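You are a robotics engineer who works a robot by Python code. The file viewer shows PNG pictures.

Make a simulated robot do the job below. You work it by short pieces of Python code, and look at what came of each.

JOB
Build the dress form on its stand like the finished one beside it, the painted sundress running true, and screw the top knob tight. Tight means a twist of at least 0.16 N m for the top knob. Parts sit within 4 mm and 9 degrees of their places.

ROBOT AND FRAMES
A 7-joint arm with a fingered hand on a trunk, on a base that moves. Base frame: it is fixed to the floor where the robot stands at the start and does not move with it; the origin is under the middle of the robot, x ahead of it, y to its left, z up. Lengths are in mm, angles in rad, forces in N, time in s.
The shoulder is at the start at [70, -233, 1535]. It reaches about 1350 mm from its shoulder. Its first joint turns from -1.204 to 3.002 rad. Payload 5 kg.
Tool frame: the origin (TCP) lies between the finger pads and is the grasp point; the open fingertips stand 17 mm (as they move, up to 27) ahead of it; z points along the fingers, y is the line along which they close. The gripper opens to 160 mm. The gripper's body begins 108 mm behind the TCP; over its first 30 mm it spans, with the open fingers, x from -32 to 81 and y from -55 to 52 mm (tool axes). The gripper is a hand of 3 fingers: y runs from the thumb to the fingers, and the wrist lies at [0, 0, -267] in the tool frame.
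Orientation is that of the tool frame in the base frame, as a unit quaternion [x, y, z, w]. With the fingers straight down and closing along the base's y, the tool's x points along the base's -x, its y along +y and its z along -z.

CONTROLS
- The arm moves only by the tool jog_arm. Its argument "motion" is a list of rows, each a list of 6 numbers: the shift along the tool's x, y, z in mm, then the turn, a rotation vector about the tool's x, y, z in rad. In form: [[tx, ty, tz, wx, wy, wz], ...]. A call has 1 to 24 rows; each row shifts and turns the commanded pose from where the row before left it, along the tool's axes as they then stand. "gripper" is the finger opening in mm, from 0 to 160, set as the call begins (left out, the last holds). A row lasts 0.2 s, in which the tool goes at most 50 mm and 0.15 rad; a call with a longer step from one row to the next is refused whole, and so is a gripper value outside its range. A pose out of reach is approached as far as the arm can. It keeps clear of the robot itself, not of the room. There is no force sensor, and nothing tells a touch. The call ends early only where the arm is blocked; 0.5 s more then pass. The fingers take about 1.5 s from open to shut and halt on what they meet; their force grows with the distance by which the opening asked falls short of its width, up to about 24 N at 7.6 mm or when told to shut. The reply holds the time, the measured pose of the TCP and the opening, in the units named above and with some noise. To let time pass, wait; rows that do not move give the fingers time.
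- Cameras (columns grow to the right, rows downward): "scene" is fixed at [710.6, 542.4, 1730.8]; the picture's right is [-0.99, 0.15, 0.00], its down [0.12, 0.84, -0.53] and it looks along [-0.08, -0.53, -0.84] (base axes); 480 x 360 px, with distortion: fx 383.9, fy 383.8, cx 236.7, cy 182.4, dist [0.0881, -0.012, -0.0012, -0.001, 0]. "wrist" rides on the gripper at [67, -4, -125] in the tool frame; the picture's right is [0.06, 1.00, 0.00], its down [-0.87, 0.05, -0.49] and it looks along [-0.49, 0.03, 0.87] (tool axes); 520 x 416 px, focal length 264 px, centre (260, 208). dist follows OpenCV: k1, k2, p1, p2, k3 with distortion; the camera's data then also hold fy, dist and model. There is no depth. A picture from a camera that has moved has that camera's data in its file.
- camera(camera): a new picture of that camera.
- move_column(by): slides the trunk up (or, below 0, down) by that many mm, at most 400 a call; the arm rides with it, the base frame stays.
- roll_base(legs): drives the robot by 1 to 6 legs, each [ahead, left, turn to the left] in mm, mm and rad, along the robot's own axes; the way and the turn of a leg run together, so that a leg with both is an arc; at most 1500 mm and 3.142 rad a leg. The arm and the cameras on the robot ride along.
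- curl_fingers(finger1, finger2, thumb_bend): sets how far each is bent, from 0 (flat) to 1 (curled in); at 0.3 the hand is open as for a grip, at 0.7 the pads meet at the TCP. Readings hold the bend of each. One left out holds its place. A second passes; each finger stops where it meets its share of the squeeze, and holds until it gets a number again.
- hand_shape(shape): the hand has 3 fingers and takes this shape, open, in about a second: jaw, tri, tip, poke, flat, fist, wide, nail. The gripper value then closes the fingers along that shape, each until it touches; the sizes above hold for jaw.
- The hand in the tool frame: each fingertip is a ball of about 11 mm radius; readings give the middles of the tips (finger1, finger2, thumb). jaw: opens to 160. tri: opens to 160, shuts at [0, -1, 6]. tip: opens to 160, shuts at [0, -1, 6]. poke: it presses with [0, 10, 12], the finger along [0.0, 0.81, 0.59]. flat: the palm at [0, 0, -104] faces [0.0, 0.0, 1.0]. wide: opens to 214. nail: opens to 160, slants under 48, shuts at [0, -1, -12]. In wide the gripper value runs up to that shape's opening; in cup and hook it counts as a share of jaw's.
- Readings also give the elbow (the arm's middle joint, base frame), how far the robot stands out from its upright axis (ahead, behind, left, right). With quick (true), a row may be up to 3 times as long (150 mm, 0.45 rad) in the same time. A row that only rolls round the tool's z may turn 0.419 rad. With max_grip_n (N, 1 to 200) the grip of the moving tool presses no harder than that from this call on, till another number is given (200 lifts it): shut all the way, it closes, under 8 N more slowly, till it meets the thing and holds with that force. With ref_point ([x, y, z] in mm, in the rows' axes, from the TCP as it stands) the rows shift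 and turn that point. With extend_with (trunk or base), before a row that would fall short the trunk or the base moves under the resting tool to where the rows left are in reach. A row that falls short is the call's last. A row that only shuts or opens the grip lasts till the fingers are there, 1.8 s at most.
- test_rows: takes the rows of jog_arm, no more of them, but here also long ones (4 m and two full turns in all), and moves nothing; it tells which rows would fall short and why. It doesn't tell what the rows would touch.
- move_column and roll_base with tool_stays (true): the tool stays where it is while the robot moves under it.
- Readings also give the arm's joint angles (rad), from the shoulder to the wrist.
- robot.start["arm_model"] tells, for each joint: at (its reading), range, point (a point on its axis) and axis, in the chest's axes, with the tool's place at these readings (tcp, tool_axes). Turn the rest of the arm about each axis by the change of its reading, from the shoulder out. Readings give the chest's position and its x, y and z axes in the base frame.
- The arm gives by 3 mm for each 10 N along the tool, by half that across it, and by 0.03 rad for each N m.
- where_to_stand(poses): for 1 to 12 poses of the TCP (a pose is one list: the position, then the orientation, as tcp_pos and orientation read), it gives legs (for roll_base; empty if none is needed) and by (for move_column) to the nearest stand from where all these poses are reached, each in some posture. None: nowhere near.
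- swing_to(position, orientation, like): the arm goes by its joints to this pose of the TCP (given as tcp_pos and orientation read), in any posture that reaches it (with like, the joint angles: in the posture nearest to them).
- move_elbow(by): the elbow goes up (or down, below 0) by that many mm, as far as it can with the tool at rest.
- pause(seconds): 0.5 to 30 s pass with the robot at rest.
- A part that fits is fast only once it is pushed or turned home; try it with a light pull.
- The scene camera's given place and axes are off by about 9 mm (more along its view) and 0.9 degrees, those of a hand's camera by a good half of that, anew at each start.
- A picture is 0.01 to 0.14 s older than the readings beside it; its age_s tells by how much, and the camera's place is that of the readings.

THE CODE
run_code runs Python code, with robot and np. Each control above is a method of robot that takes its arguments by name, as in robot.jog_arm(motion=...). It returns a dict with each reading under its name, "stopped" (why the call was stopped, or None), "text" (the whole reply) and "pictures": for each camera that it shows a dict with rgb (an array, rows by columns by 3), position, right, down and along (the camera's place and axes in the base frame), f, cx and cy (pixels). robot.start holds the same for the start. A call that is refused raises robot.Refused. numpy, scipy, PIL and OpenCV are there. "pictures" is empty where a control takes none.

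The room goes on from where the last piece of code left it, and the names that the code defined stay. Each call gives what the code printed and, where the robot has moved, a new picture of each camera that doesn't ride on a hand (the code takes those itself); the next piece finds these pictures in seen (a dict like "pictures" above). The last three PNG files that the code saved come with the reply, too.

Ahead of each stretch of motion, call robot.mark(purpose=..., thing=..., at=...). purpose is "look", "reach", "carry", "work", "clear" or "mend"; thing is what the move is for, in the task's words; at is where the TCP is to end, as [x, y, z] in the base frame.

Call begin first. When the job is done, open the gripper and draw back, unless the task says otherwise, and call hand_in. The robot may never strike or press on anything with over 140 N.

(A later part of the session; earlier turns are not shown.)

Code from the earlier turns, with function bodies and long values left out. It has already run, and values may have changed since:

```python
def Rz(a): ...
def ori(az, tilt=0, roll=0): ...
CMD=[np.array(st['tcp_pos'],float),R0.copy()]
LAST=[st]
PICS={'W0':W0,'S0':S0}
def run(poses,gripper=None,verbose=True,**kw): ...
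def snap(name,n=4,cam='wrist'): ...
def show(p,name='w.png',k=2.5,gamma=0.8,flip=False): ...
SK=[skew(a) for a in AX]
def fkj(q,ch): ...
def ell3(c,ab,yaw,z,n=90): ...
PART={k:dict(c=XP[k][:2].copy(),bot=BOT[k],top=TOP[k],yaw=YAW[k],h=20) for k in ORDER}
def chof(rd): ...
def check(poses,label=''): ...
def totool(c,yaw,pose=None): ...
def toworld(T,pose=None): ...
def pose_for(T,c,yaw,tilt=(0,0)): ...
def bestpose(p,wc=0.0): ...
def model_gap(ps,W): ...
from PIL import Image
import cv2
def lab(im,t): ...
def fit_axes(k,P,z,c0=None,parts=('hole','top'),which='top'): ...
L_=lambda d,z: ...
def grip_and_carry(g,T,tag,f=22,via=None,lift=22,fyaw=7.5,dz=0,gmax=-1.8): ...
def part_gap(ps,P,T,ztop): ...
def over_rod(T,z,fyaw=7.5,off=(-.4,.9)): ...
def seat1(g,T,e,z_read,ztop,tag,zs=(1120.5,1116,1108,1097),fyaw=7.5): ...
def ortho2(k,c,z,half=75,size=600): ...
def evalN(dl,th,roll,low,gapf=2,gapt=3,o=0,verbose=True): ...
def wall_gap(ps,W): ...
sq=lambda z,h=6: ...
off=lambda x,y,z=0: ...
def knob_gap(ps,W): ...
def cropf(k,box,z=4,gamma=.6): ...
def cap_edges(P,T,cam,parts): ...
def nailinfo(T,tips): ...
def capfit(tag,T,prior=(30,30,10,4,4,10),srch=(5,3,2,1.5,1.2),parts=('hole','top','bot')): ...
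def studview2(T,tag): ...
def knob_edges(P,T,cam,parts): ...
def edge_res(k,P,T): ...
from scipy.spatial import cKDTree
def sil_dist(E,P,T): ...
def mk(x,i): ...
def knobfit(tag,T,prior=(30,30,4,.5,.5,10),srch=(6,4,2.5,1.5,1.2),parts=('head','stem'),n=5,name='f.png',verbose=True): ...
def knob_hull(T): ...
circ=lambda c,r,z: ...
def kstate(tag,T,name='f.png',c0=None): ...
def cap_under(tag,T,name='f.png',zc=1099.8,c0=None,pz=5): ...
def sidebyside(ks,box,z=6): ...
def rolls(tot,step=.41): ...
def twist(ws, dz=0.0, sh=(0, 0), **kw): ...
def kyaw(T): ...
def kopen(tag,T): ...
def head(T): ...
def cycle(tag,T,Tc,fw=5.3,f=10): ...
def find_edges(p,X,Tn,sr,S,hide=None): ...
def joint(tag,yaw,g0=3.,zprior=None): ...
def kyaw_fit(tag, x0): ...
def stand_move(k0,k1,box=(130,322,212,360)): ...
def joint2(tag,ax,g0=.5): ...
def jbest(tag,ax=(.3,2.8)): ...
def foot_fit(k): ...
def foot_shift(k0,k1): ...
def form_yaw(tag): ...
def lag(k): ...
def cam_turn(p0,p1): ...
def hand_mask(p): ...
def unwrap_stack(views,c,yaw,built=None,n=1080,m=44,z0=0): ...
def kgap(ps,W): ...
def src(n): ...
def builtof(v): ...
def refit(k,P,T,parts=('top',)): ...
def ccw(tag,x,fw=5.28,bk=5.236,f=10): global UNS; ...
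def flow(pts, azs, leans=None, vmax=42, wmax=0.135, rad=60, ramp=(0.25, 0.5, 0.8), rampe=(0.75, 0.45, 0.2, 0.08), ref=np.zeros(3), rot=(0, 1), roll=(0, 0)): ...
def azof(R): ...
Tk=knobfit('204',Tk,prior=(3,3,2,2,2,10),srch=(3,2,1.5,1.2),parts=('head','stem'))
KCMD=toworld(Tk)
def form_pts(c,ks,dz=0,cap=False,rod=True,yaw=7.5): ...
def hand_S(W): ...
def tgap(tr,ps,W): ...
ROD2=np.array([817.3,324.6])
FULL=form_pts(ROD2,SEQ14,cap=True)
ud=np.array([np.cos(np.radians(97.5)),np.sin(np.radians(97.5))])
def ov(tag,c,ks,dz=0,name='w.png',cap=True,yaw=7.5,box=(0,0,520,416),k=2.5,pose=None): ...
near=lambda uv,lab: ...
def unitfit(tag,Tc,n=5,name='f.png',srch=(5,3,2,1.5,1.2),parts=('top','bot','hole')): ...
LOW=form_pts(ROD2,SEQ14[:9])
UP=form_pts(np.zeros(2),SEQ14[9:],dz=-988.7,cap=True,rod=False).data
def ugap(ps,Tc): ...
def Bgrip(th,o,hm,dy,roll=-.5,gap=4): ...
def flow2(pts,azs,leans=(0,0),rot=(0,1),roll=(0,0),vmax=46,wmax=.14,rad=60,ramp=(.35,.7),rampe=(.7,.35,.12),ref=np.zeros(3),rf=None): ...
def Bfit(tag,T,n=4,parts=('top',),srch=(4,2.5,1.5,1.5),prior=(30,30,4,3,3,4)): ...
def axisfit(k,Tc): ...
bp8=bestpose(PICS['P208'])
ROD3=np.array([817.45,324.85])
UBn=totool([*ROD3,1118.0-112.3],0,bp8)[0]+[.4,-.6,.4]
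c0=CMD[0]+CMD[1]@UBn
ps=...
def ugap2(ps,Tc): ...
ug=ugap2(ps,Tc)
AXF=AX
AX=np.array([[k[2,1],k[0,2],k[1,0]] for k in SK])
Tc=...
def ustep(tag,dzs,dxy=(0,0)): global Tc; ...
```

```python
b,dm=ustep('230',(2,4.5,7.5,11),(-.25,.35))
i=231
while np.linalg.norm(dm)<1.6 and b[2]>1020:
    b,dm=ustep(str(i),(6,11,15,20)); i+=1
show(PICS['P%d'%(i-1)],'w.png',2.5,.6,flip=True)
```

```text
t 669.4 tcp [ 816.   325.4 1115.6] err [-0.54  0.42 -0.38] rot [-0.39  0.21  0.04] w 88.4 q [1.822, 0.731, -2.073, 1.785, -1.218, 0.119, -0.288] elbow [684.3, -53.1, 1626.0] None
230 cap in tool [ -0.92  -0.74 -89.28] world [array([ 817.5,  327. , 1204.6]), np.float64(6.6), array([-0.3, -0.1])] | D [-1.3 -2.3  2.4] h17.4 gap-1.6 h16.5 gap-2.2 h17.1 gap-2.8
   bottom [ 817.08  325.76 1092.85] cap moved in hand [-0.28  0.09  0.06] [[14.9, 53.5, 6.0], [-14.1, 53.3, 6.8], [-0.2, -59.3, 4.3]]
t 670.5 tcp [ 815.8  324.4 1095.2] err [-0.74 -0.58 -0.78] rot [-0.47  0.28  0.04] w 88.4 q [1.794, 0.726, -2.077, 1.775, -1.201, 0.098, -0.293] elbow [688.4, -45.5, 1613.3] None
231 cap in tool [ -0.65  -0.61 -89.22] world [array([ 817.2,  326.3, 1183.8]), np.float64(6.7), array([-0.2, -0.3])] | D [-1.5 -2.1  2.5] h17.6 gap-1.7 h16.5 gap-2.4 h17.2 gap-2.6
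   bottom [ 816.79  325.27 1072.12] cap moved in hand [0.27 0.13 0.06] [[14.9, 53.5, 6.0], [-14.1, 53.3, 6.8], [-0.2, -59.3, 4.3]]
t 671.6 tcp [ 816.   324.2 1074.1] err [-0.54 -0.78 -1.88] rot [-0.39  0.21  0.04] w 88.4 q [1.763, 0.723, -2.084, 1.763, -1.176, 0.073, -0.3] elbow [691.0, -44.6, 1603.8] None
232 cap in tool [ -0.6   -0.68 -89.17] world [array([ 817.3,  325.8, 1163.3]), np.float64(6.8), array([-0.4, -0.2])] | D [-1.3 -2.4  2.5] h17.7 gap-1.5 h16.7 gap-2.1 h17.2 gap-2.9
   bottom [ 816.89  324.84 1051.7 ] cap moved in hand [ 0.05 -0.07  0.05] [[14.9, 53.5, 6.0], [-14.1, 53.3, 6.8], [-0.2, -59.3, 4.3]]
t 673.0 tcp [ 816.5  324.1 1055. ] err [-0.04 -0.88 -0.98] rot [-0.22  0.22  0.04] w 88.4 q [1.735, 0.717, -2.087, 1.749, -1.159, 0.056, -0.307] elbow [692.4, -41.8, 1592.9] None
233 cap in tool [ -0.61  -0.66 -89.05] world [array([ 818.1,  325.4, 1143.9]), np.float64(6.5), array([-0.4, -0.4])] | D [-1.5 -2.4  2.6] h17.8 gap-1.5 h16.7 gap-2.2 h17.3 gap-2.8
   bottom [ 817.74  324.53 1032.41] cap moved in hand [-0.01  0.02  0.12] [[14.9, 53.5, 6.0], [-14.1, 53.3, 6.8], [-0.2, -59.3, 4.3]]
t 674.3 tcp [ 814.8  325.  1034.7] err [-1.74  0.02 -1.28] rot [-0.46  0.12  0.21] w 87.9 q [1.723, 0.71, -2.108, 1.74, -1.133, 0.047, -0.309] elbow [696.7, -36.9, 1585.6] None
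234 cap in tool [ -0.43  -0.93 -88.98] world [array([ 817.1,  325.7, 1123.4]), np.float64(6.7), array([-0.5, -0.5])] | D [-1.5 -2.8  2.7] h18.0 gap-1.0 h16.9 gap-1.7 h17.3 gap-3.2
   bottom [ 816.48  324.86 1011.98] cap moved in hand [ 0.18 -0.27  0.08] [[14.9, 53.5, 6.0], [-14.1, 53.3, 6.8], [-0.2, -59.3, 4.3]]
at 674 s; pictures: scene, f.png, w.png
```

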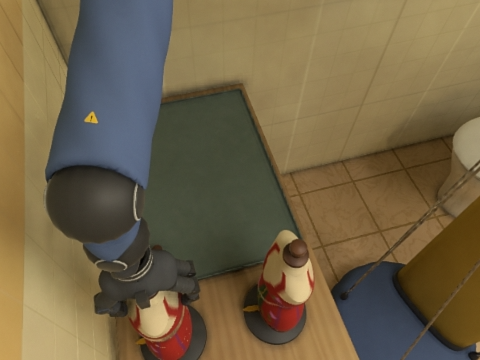

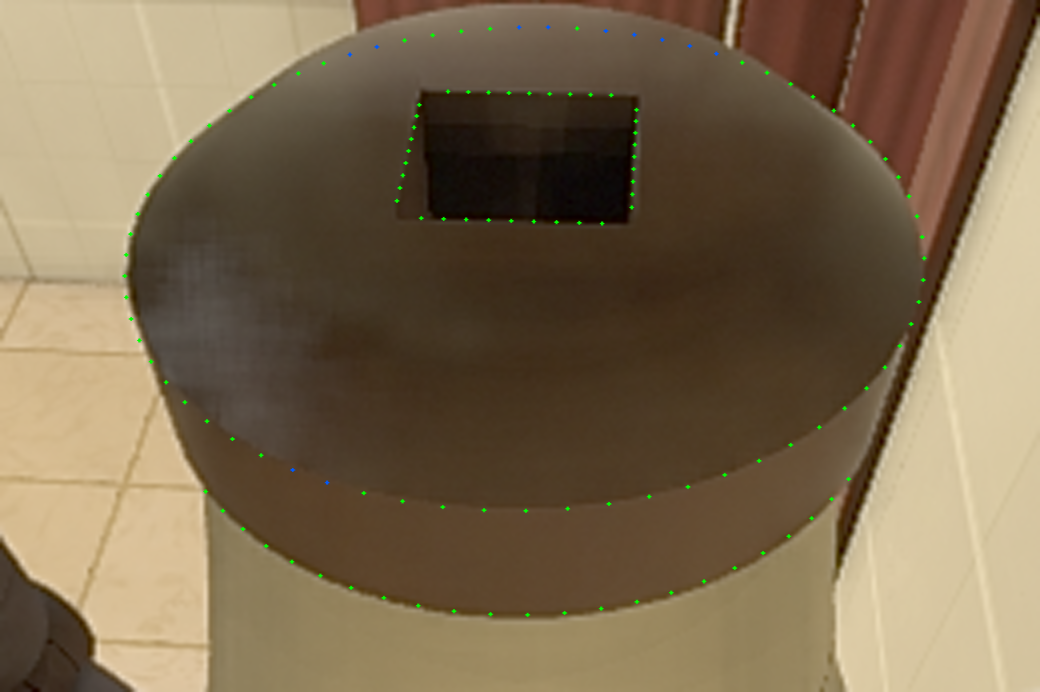

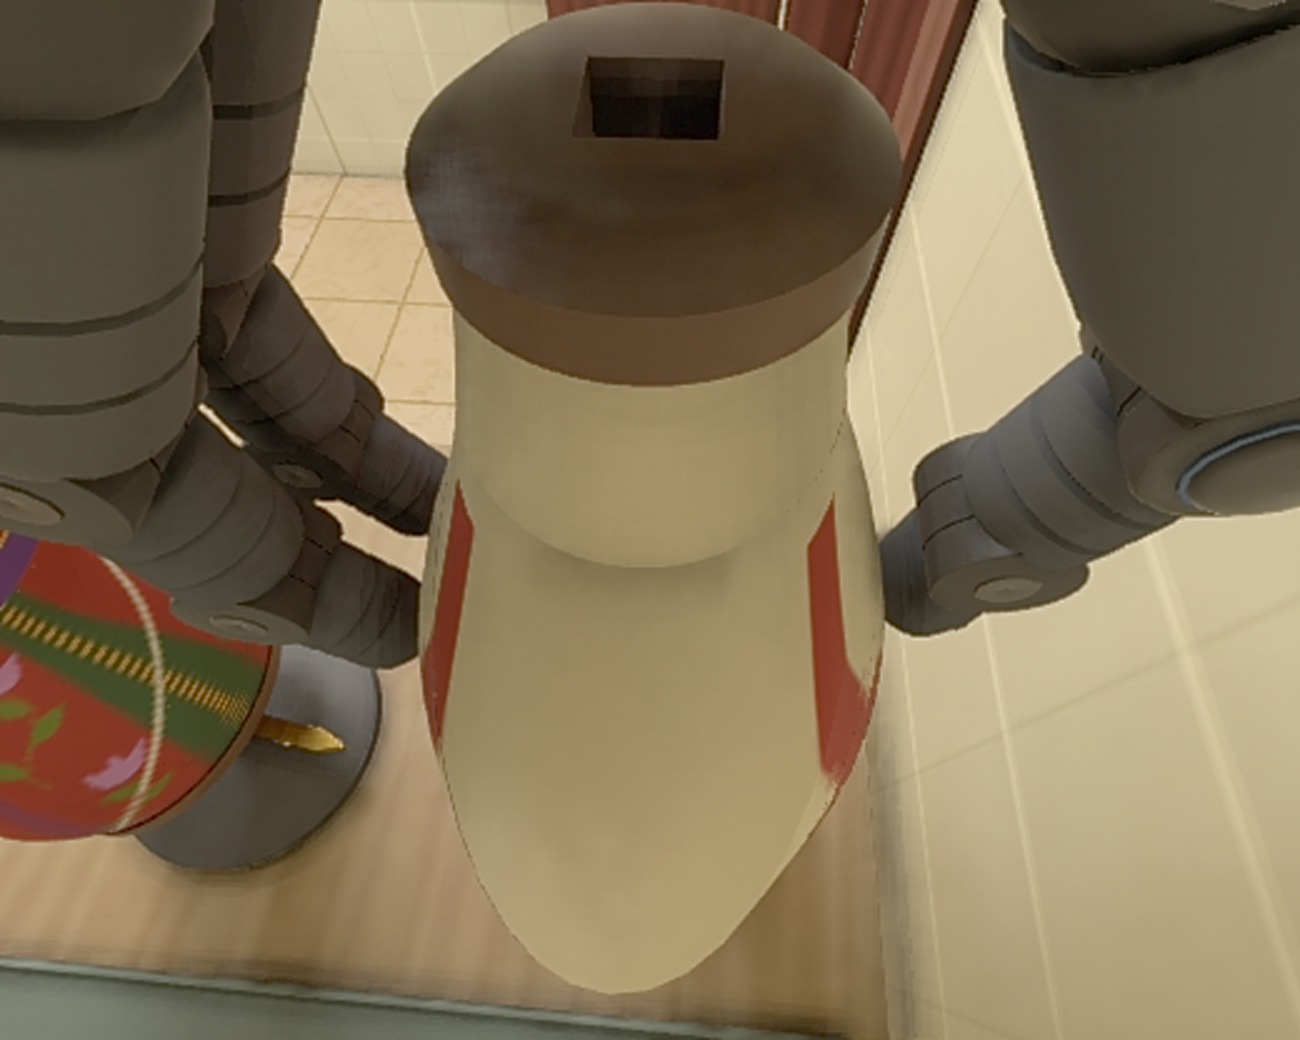

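```python
b,dm=ustep('235',(5,9.5,13.5,17.5))
if abs(dm[2])<1.2:
    H=toworld(Tc,bestpose(PICS['P235']))[0][2]-1101.3; print(H)
    b,dm=ustep('236',(H*.7,H))
show(PICS[list(PICS)[-1]],'w.png',2.5,.6,flip=True)
```

```text
t 675.5 tcp [ 815.9  324.8 1017.3] err [-0.64 -0.18 -1.18] rot [-0.39  0.21  0.12] w 87.9 q [1.698, 0.705, -2.11, 1.726, -1.117, 0.031, -0.316] elbow [698.2, -33.9, 1573.7] None
235 cap in tool [  0.39  -1.03 -88.98] world [array([ 817.1,  325.2, 1106.4]), np.float64(6.2), array([-0.5, -0.2])] | D [-0.2 -2.8  2.7] h17.9 gap-1.3 h16.9 gap-1.5 h17.3 gap-3.3
   bottom [816.32 325.21 994.95] cap moved in hand [ 0.82 -0.09 -0.  ] [[14.9, 53.5, 6.0], [-14.1, 53.3, 6.8], [-0.2, -59.3, 4.3]]
5.091687809502446
t 676.1 tcp [ 815.6  324.7 1012.8] err [-0.94 -0.28 -0.59] rot [-0.3   0.13  0.04] w 87.9 q [1.691, 0.703, -2.11, 1.723, -1.112, 0.028, -0.318] elbow [698.8, -33.5, 1573.9] None
236 cap in tool [  0.42  -1.03 -88.89] world [array([ 817.7,  325.4, 1102.2]), np.float64(7.1), array([-0.5, -0.3])] | D [-0.2 -2.8  2.8] h18.0 gap-1.2 h17.0 gap-1.6 h17.4 gap-3.2
   bottom [816.85 325.59 990.84] cap moved in hand [0.02 0.   0.09] [[14.9, 53.5, 6.0], [-14.1, 53.3, 6.8], [-0.2, -59.3, 4.3]]
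at 676 s; pictures: scene, f.png, w.png
```

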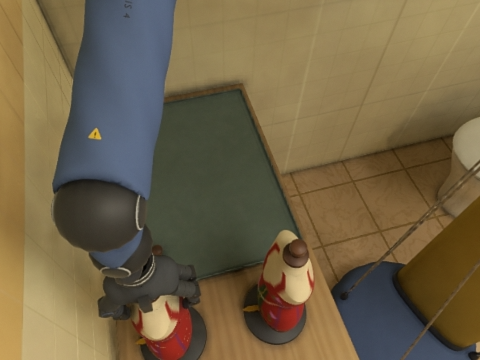

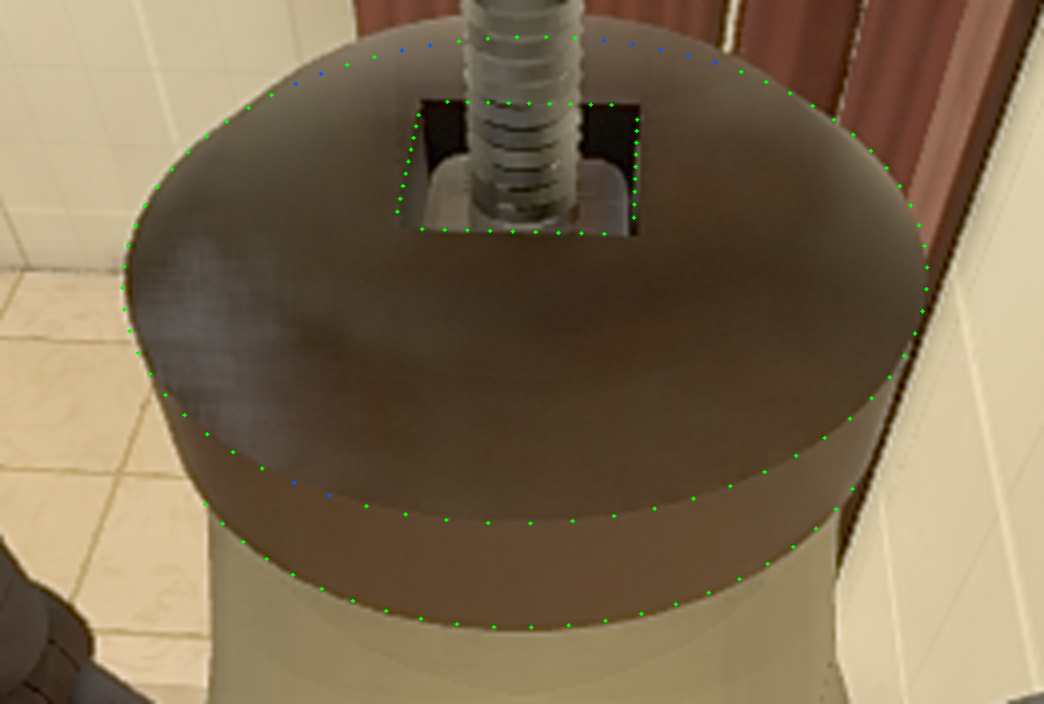

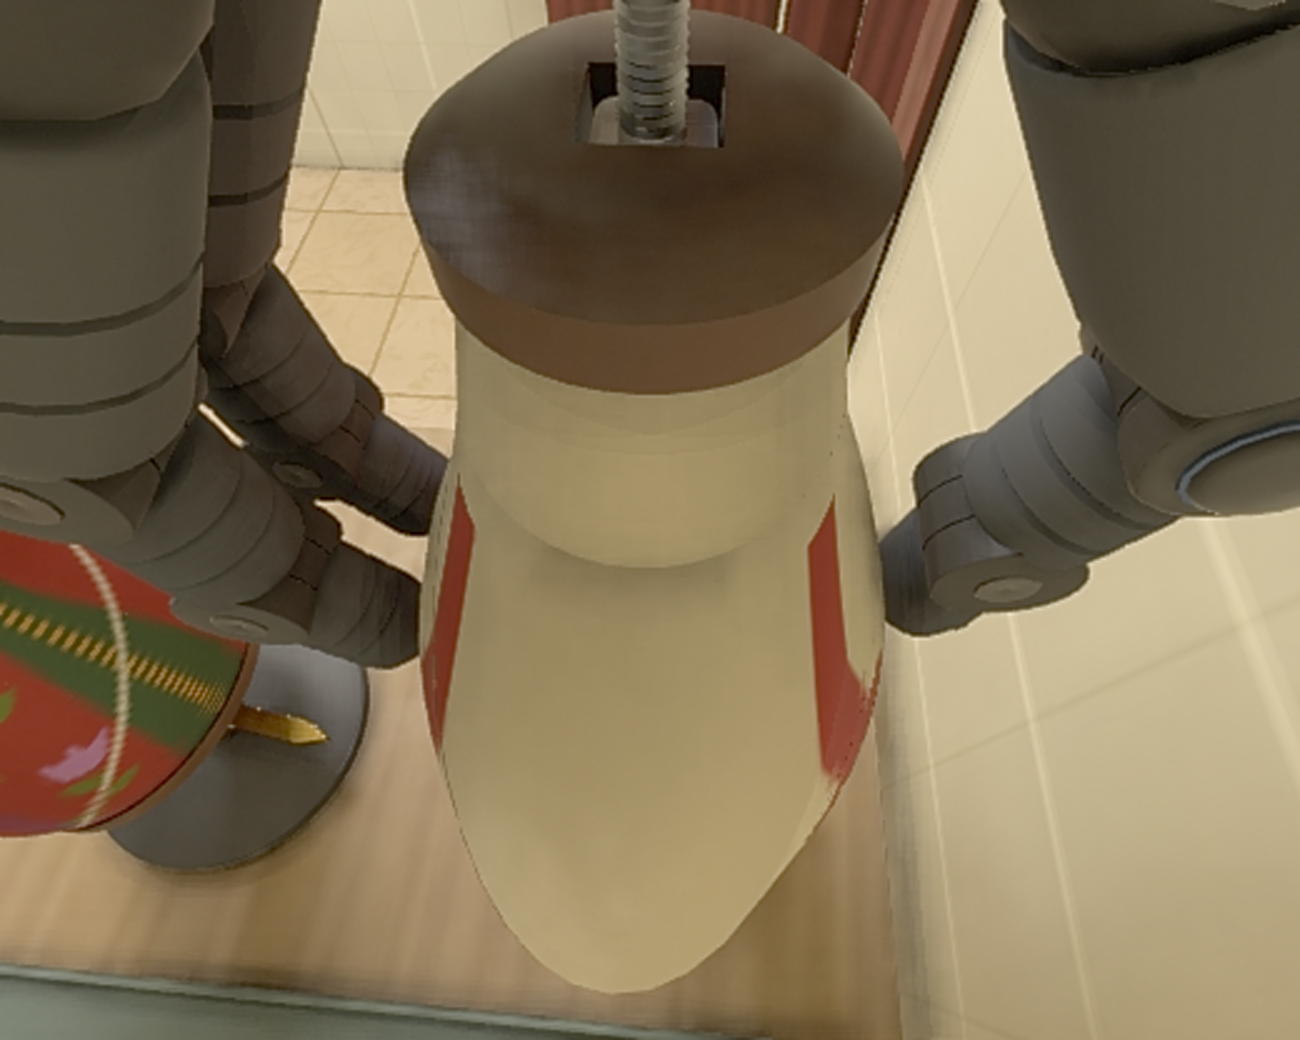

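```python
tK,RK=pose_for((np.array([0.3,2.6,28.4]),Tk[1]),[*KCMD[0][:2],723.7],KCMD[1]); RK=ori(112,0); tK=np.r_[KCMD[0][:2],723.7]-RK@np.array([0.3,2.6,28.4]); print(tK)
robot.mark(purpose='clear',thing='upper slices of the dress form',at=[float(v) for v in np.r_[ROD2-ud*150,1040]])
run([(CMD[0].copy(),CMD[1])],gripper=112,max_grip_n=200); Tc=unitfit('237',Tc)
a=CMD[0].copy(); hvK=tK+[0,0,34]
ps=flow2([a,a+[0,0,32],[*(ROD2-ud*185),1040],[*hvK[:2],900],hvK],(97.5,112),rad=(18,90,50),roll=(-.5,0),rot=(.35,.9))
print(len(ps),np.array([[*t,azof(R)] for t,R in ps]).round()); fg=tgap(FULL,ps,110); print(np.array(fg),min(wall_gap(ps,110)),model_gap(ps,110)); check(ps)
```

```text
[849.31 106.28 752.1 ]
t 677.5 tcp [ 815.2  325.5 1012.6] err [-1.34  0.52 -0.79] rot [-0.3   0.13  0.04] w 110.0 q [1.691, 0.703, -2.11, 1.721, -1.112, 0.028, -0.319] elbow [697.8, -34.4, 1569.6] None
237 cap in tool [  0.36  -1.35 -89.03] world [array([ 818.2,  325.5, 1101.2]), np.float64(7.8), array([-0.2, -0.5])] | D [-0.8 -2.7  2.7] h16.4 gap10.7 h15.9 gap10.9 h16.2 gap4.8
13 [[ 817.  325. 1029.   98.]
 [ 819.  304. 1045.   98.]
 [ 825.  261. 1044.   98.]
 [ 831.  217. 1042.   98.]
 [ 837.  175. 1032.   98.]
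 [ 842.  141. 1006.  101.]
 [ 846.  123.  967.  104.]
 [ 848.  113.  924.  107.]
 [ 849.  107.  881.  110.]
 [ 849.  106.  837.  112.]
 [ 849.  106.  807.  112.]
 [ 849.  106.  791.  112.]
 [ 849.  106.  786.  112.]]
[  9.7  16.1  24.4  45.9  77.1 103.   93.4  92.9 100.  100.5  92.5  90.7  90.5] 39 127
 n 13 err 0.0 arm clear [ 90. 214. 142.] hand-model 126 swing 121..134 marg [1.2  1.11 0.29 0.74 0.33 1.96 2.07] qend [ 1.44  0.86 -2.27  1.47 -0.76 -0.01 -0.94]
    every row is in reach
at 678 s; pictures: scene, f.png
```

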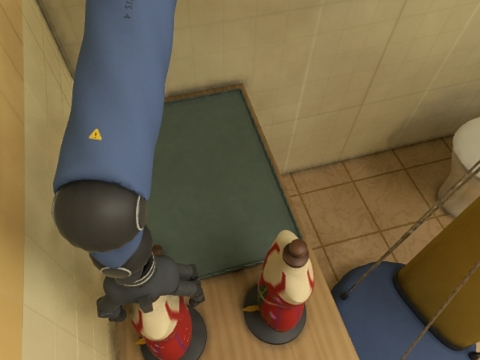

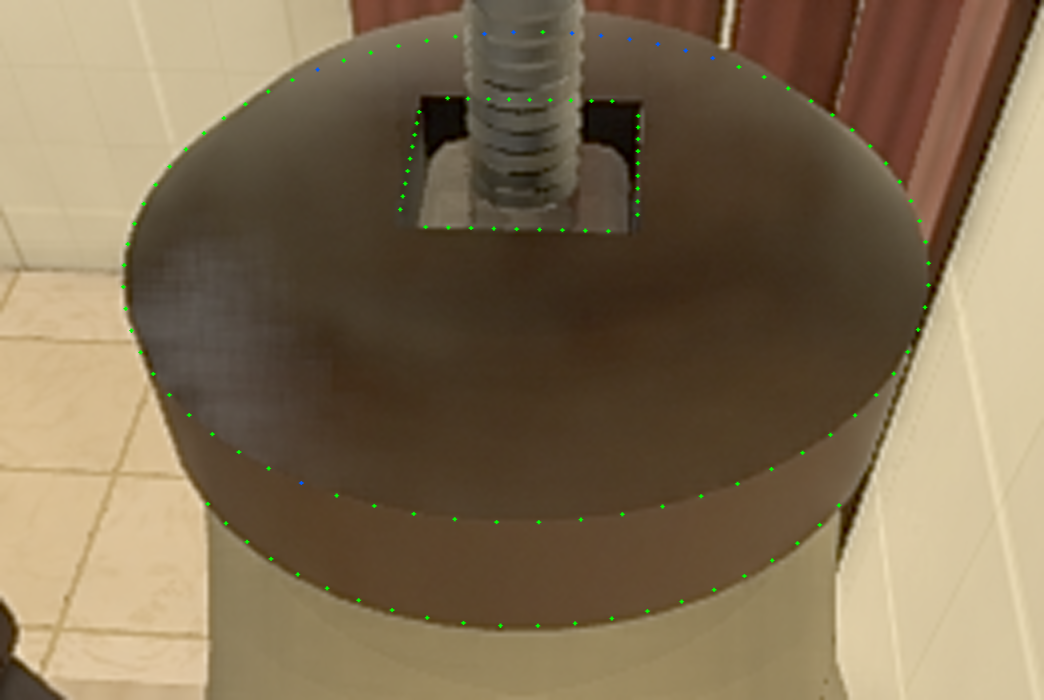

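```python
run(ps[:5]); p=snap('P238',6); show(p,'w.png',2.5,.6,flip=True)
robot.mark(purpose='reach',thing='top knob',at=[float(v) for v in tK])
run(ps[5:],gripper=40); bp=None
Tk=knobfit('239',totool([*KCMD[0][:2],723.7],KCMD[1]),prior=(30,30,3,.5,.5,6)); print(toworld(Tk),kyaw(Tk))
```

```text
t 679.0 tcp [ 835.4  175.6 1031.9] err [-1.65  0.47  0.14] rot [ 0.1   0.27 -0.16] w 110.1 q [1.751, 0.937, -2.155, 1.763, -1.126, 0.028, -0.527] elbow [647.2, -157.4, 1583.4] None
t 681.1 tcp [845.6 105.1 786.8] err [-3.71 -1.18  0.7 ] rot [ 0.    0.41 -0.14] w 39.7 q [1.365, 0.895, -2.142, 1.459, -0.834, -0.054, -0.984] elbow [648.0, -139.3, 1440.2] None
T [ 1.8   0.28 62.69] read (array([845.66, 103.26, 722.96]), np.float64(7.135597893277777), array([ 0.22, -0.12])) h [56.4 55.1 58.2] gap [7.6 8.6 6.4]
(array([849.73, 104.51, 723.41]), np.float64(7.2298669940778275), array([ 0.01, -0.1 ])) -75.22986699407782
at 681 s; pictures: scene, w.png, f.png
```

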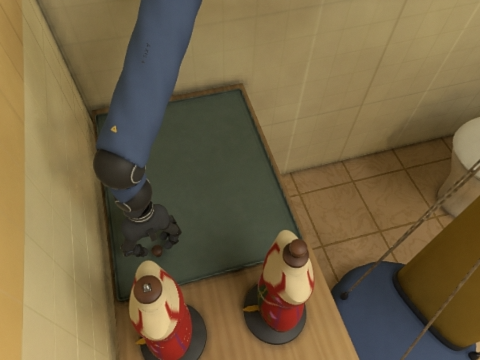

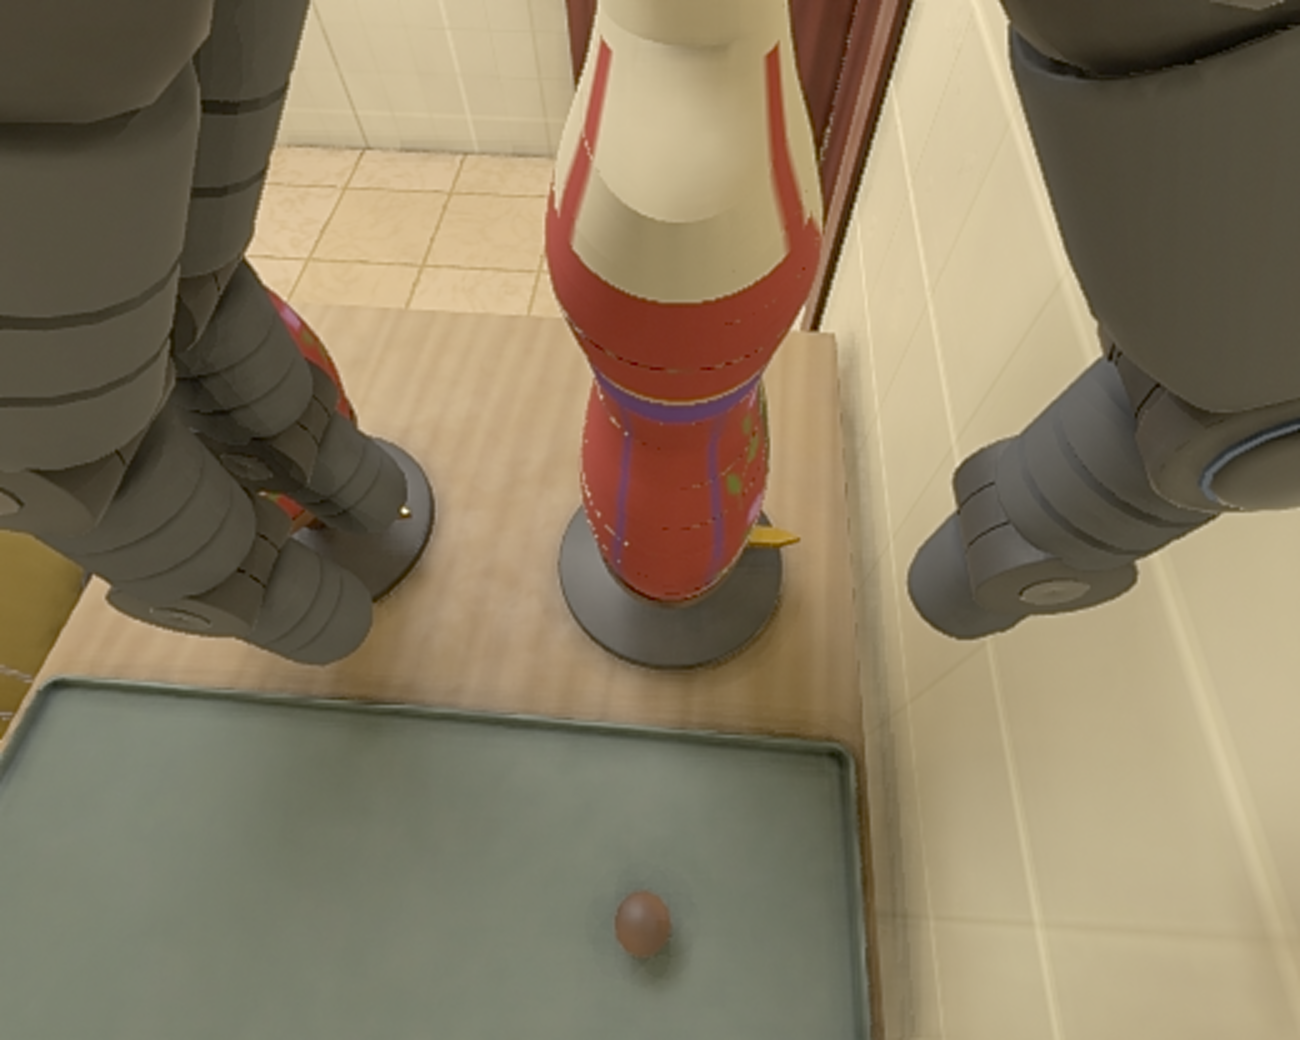

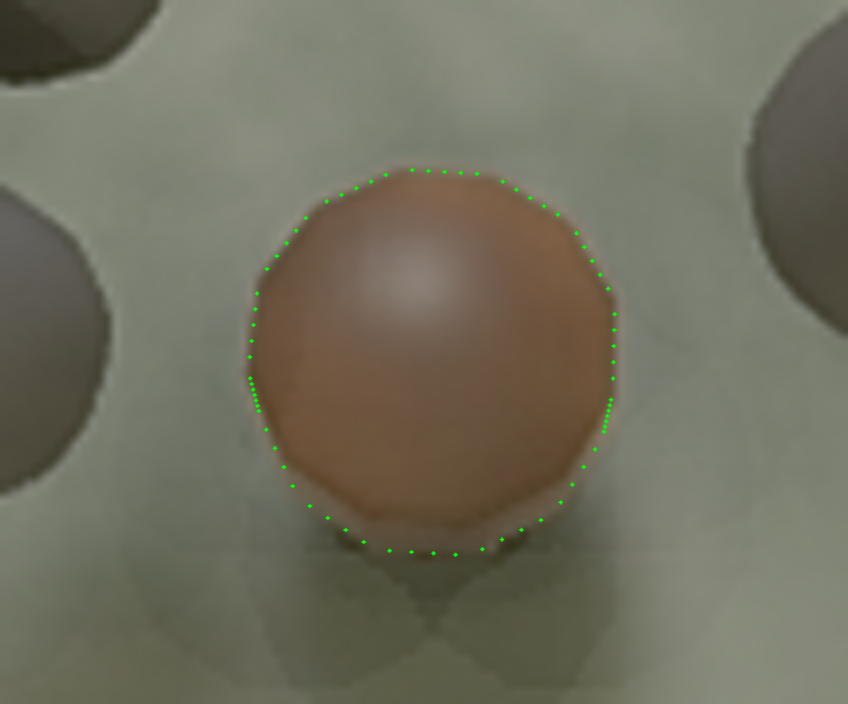

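```python
TKg=np.array([.6,2.6,28.2]); d=CMD[1]@(Tk[0]-TKg); a=CMD[0].copy(); print(d)
run([(a+np.r_[d[:2]*min(1,2*s),d[2]*s],CMD[1]) for s in(.35,.75,.95,1)])
Tk=knobfit('240',(TKg,Tk[1]),prior=(30,30,3,.5,.5,6),srch=(5,3,2,1.5,1.2)); print(kyaw(Tk))
```

```text
[  2.61  -0.25 -34.49]
t 682.2 tcp [848.6 104.  751.4] err [-3.32 -2.04 -0.21] rot [-0.06  0.32 -0.14] w 39.7 q [1.312, 0.862, -2.138, 1.389, -0.794, -0.042, -1.004] elbow [649.0, -124.2, 1420.4] None
T [ 0.07  3.22 27.4 ] read (array([846.23, 103.28, 723.84]), np.float64(8.67924251406671), array([ 0.27, -0.1 ])) h [21.1 19.7 22.9] gap [5.7 5.2 9.2]
-76.76133609887842
at 682 s; pictures: scene, f.png
```

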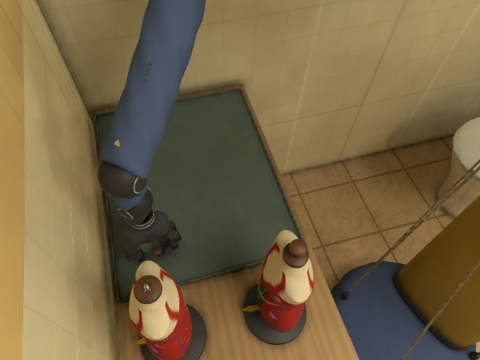

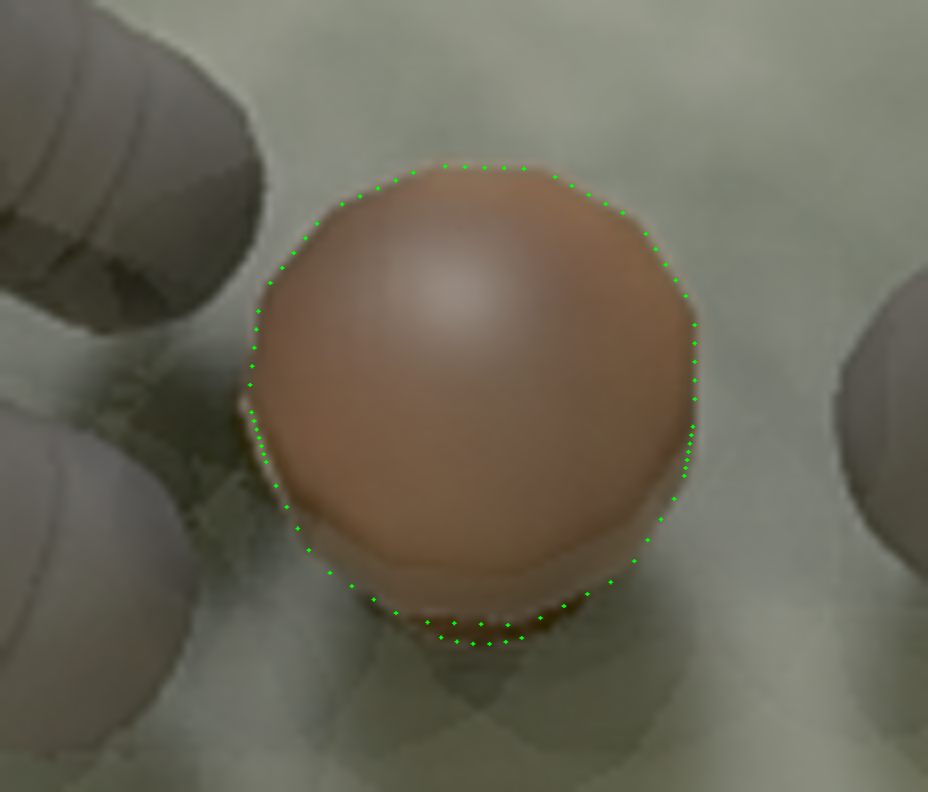

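```python
a=CMD[0]+CMD[1]@np.array([-.3,1.0,-.6]); r=run([(a,CMD[1])]*6,gripper=0,max_grip_n=7.5); print(r['fingertips'])
Tk=knobfit('241',(np.array([.3,2.3,28.]),Tk[1]),prior=(5,5,2,3,3,6),srch=(4,2.5,1.5,1.2)); print(kyaw(Tk))
```

```text
t 683.8 tcp [847.7 103.2 752. ] err [-3.18 -2.74 -0.21] rot [-0.06  0.32 -0.08] w 20.4 q [1.312, 0.864, -2.138, 1.393, -0.794, -0.044, -1.004] elbow [649.0, -124.2, 1420.4] None
[[15.5, 20.6, 6.1], [-15.1, 20.6, 6.2], [0.1, -21.9, 5.2]]
T [ 0.82  2.06 27.01] read (array([846.48, 102.45, 724.75]), np.float64(7.505121526529364), array([-0.84,  0.01])) h [21.1 21.2 21.4] gap [-1.6 -1.  -1.8]
-75.5484064706553
at 684 s; pictures: scene, f.png
```

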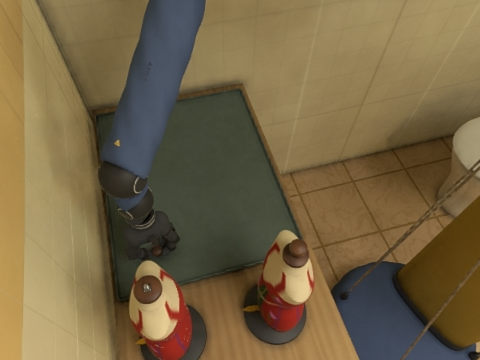

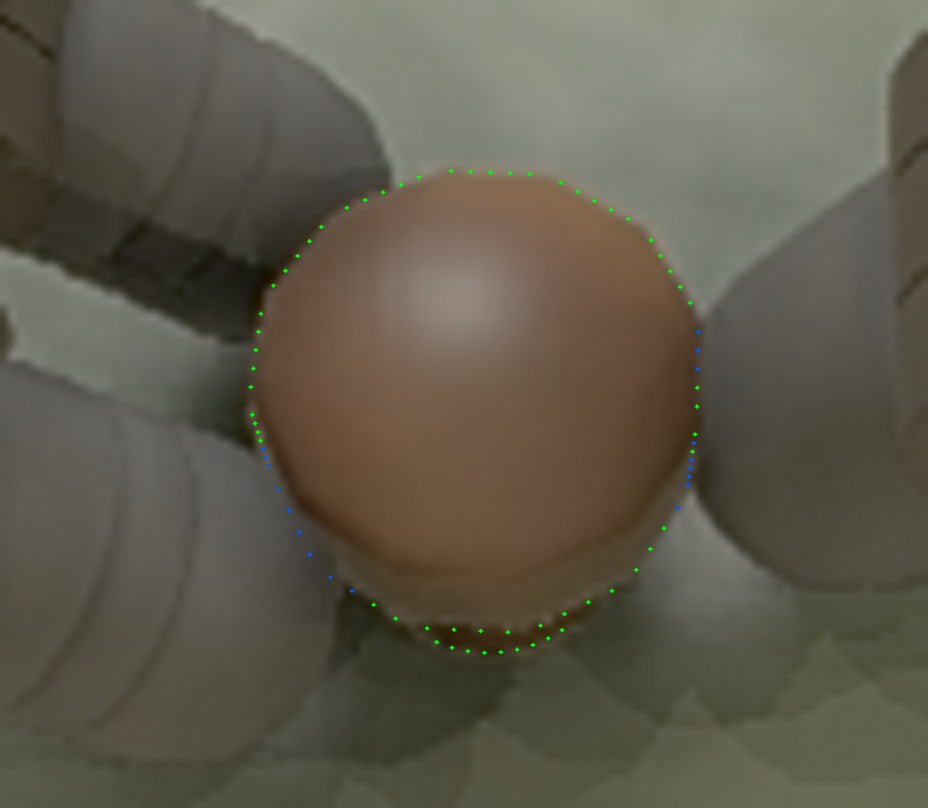

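```python
TKn=np.array([.7,2.1,27.4]); c0=CMD[0]+CMD[1]@TKn; RODC=np.array([817.6,325.0])
ps=flow2([c0,[*c0[:2],930],[840,150,1136],[*(RODC-[0,25]),1140],[*RODC,1123]],(112,245),rad=(60,110,20),ref=TKn,rot=(.05,.93),ramp=(.25,.6),rampe=(.7,.35,.12))
ft=np.array([t+R@TKn for t,R in ps]); print(len(ps),ft.round()); wg=wall_gap(ps,25); fg=tgap(FULL,ps,25); kg=FULL.query(ft)[0]-9.2
print(min(wg),model_gap(ps,25),min(fg),kg.round())
if check(ps) and min(wg)>25 and min(fg)>10 and kg[:-4].min()>12:
    robot.mark(purpose='carry',thing='top knob',at=[float(v) for v in ps[-1][0]-[0,0,18]])
    run(ps); Tk,Tcp=kopen('242',Tk)
```

```text
23 [[ 849.  105.  736.]
 [ 849.  105.  761.]
 [ 849.  105.  798.]
 [ 849.  105.  831.]
 [ 849.  105.  859.]
 [ 849.  105.  886.]
 [ 849.  106.  911.]
 [ 848.  108.  935.]
 [ 848.  112.  958.]
 [ 847.  116.  981.]
 [ 846.  121. 1003.]
 [ 845.  126. 1025.]
 [ 844.  131. 1047.]
 [ 843.  138. 1069.]
 [ 841.  149. 1091.]
 [ 838.  163. 1111.]
 [ 835.  184. 1127.]
 [ 831.  211. 1137.]
 [ 826.  242. 1138.]
 [ 821.  279. 1139.]
 [ 818.  308. 1134.]
 [ 818.  321. 1126.]
 [ 818.  325. 1123.]]
39 175 24.5 [165. 156. 145. 141. 140. 143. 146. 150. 147. 139. 131. 123. 116. 111. 106. 102.  97.  90.  64.  39.  13.   1.  -1.]
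 n 23 err 0.0 arm clear [ 90. 214. 152.] hand-model 163 swing 121..130 marg [0.95 1.1  0.3  0.66 0.27 1.81 0.15] qend [ 1.95  0.7  -2.21  1.82 -1.14  0.19 -2.82]
    every row is in reach
t 688.9 tcp [ 813.3  326.4 1148.9] err [-2.1   1.15 -1.5 ] rot [-0.15  0.45 -0.32] w 19.9 q [1.909, 0.721, -2.133, 1.815, -1.192, 0.168, -2.829] elbow [677.4, -51.6, 1662.6] None
242 T [ 0.67  1.62 27.76] yaw in hand -75.2 cap [ 0.67  3.9  47.83] gap 20.07 cap world [ 816.43  325.19 1100.65] tips [[14.3, 19.5, 6.0], [-15.1, 20.6, 6.2], [0.1, -21.9, 5.2]]
at 689 s; pictures: scene, a.png, f.png
```

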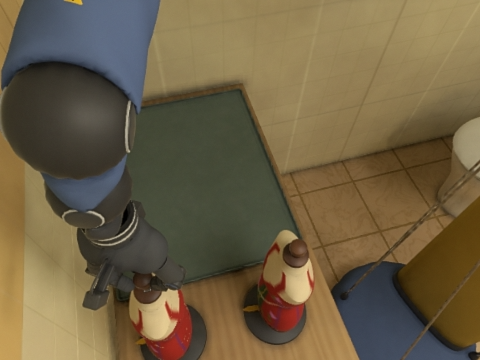

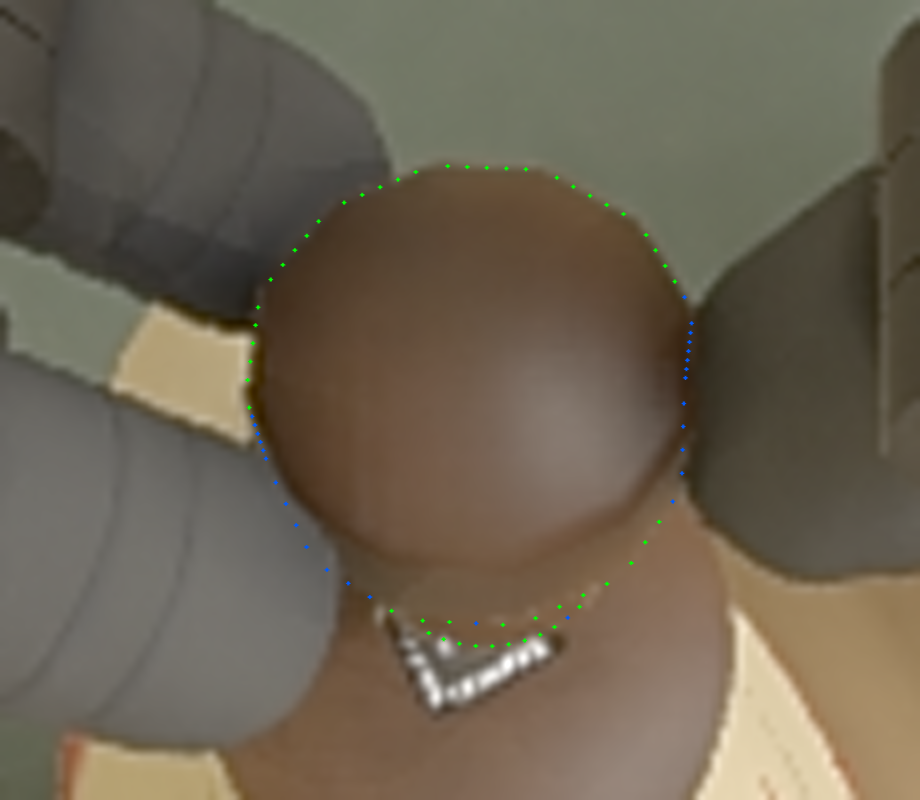

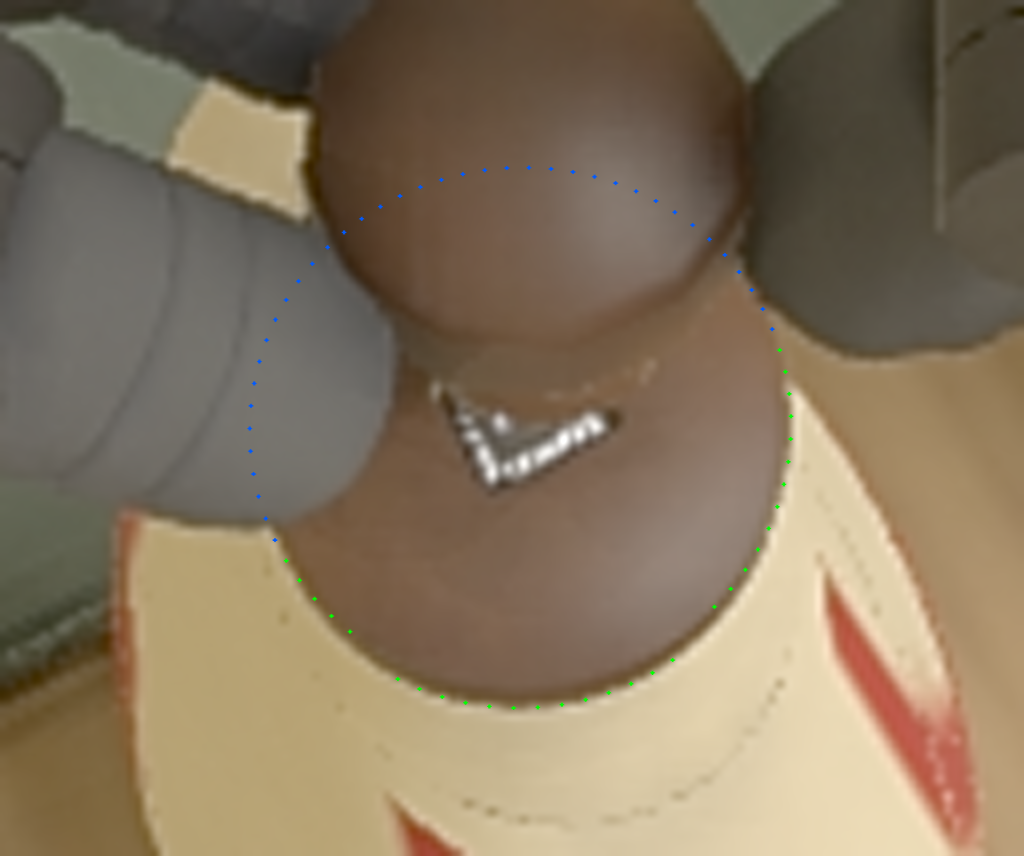

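```python
a=CMD[0].copy(); d=CMD[1]@np.array([0,1.9,0])+[0,0,-2.2]
run([(a+d*s,CMD[1]) for s in(.7,1)]); Tk,Tcp=kopen('243',Tk)
def rel(tag,Tk,Tcp):
    bp=bestpose(PICS['P'+tag]); return toworld(Tcp,bp)[0]-toworld(Tk,bp)[0]
print(rel('243',Tk,Tcp))
for k in('172','173','174','175','176','177'):
    p=PICS['P'+k]; print(k,p['read']['tcp_pos'],p['cmd'][0].round(1),round(azof(p['cmd'][1])))
```

```text
t 689.6 tcp [ 816.2  325.  1147.4] err [-0.92  0.55 -0.8 ] rot [ 0.01  0.41 -0.32] w 19.9 q [1.906, 0.723, -2.135, 1.808, -1.19, 0.166, -2.836] elbow [678.2, -48.8, 1660.6] None
243 T [ 2.25  1.7  25.3 ] yaw in hand -74.7 cap [ 0.45  1.17 45.14] gap 19.85 cap world [ 816.74  324.85 1101.5 ] tips [[14.3, 19.5, 6.0], [-15.1, 20.6, 6.2], [0.1, -21.9, 5.2]]
[ -1.34  -1.41 -19.84]
172 [813.9, 327.1, 1153.3] [ 814.2  326.1 1154. ] -119
173 [813.5, 325.8, 1145.9] [ 813.7  325.9 1146. ] -119
174 [813.4, 325.5, 1142.3] [ 813.3  325.8 1140.5] -119
175 [813.1, 325.3, 1138.0] [ 813.1  325.5 1137.5] -119
176 [812.6, 325.9, 1133.8] [ 813.3  325.9 1134.5] -119
177 [812.6, 326.1, 1133.4] [ 813.3  325.9 1131.5] -119
at 690 s; pictures: scene, a.png, f.png
```

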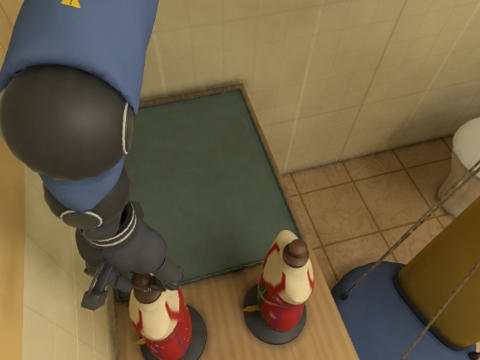

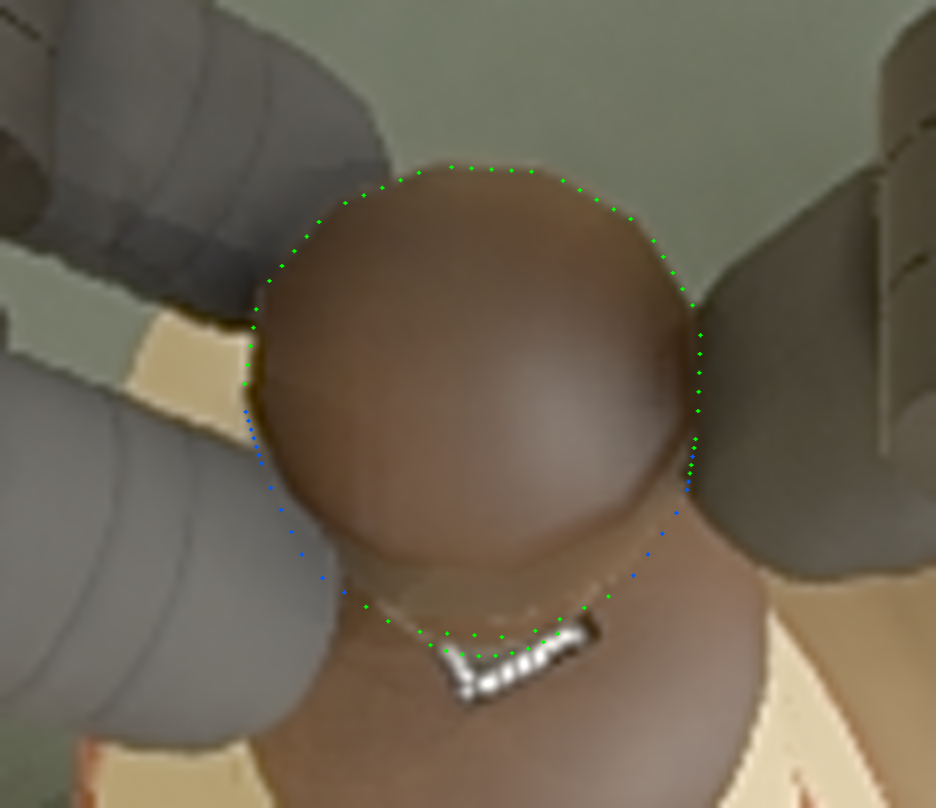

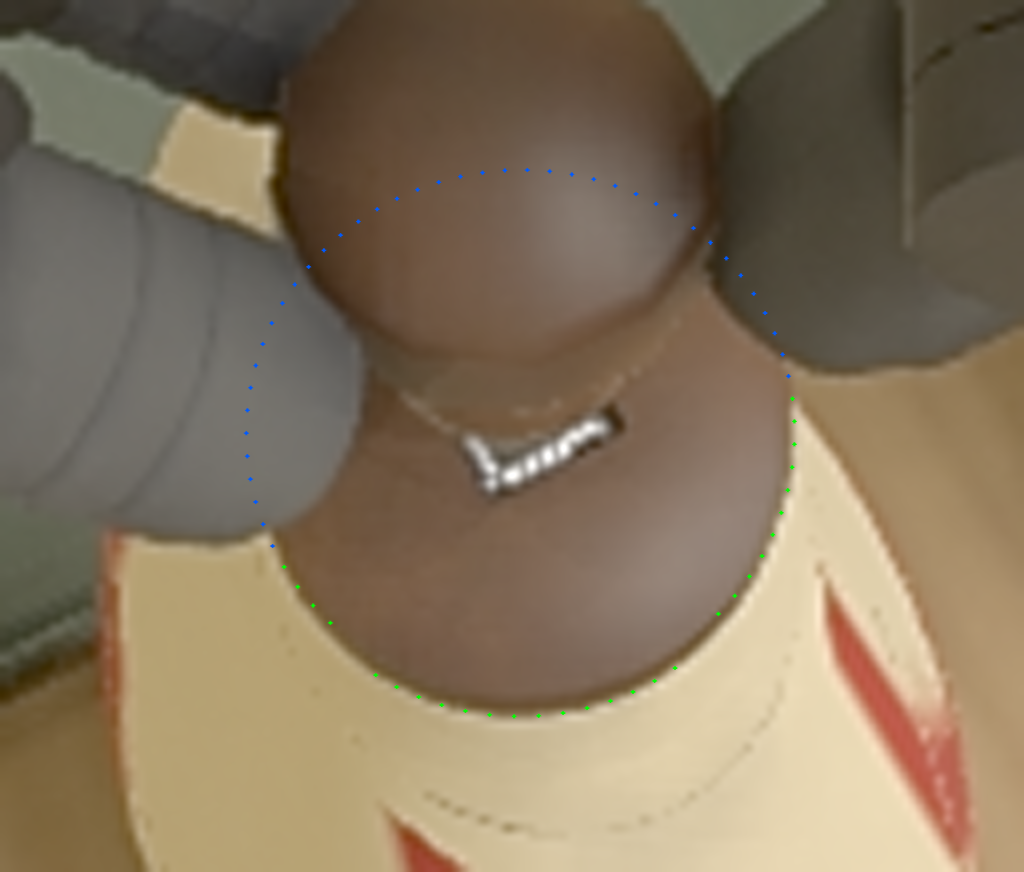

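```python
Tk=(np.array([.7,1.8,27.6]),Tk[1]); a=CMD[0].copy(); d=CMD[1]@np.array([-.3,-.6,0])
def kshift(k0,k1,box=(232,186,292,236)):
    A_,B_=[np.sqrt(np.clip(np.asarray(PICS['P'+k]['rgb'],np.float32)[::-1,::-1],0,255)).mean(-1)[box[1]:box[3],box[0]:box[2]].copy() for k in(k0,k1)]
    M_=np.eye(2,3,dtype=np.float32); cc,M_=cv2.findTransformECC(A_,B_,M_,cv2.MOTION_TRANSLATION,(3,100,1e-6),None,1); return M_[:,2].round(2),round(cc,3)
run([(a+d+[0,0,-z],CMD[1]) for z in(2.5,5,7)]); snap('P244',6); Tcp,bp=cap_under('244',Tk,'f.png'); print('cap',Tcp[0],toworld(Tcp,bp)[0],'foot',toworld(Tk,bp)[0],'knob moved px',kshift('243','244'),LAST[0]['fingertips'])
Image.fromarray(np.hstack([cropf('P'+k,(205,170,315,300),5,.55) for k in('243','244')])).save('a.png')
```

```text
t 690.5 tcp [ 815.5  324.2 1140.2] err [-0.95 -0.23 -1.  ] rot [-0.09  0.35 -0.32] w 19.9 q [1.897, 0.723, -2.136, 1.808, -1.183, 0.159, -2.836] elbow [678.8, -53.5, 1661.9] None
cap [ 1.2   1.6  37.82] [ 817.41  325.29 1102.49] foot [ 817.42  324.76 1112.71] knob moved px (array([0.02, 0.01], dtype=float32), 0.999) [[14.3, 19.5, 6.0], [-15.1, 20.6, 6.2], [0.1, -21.9, 5.2]]
at 691 s; pictures: scene, f.png, a.png
```

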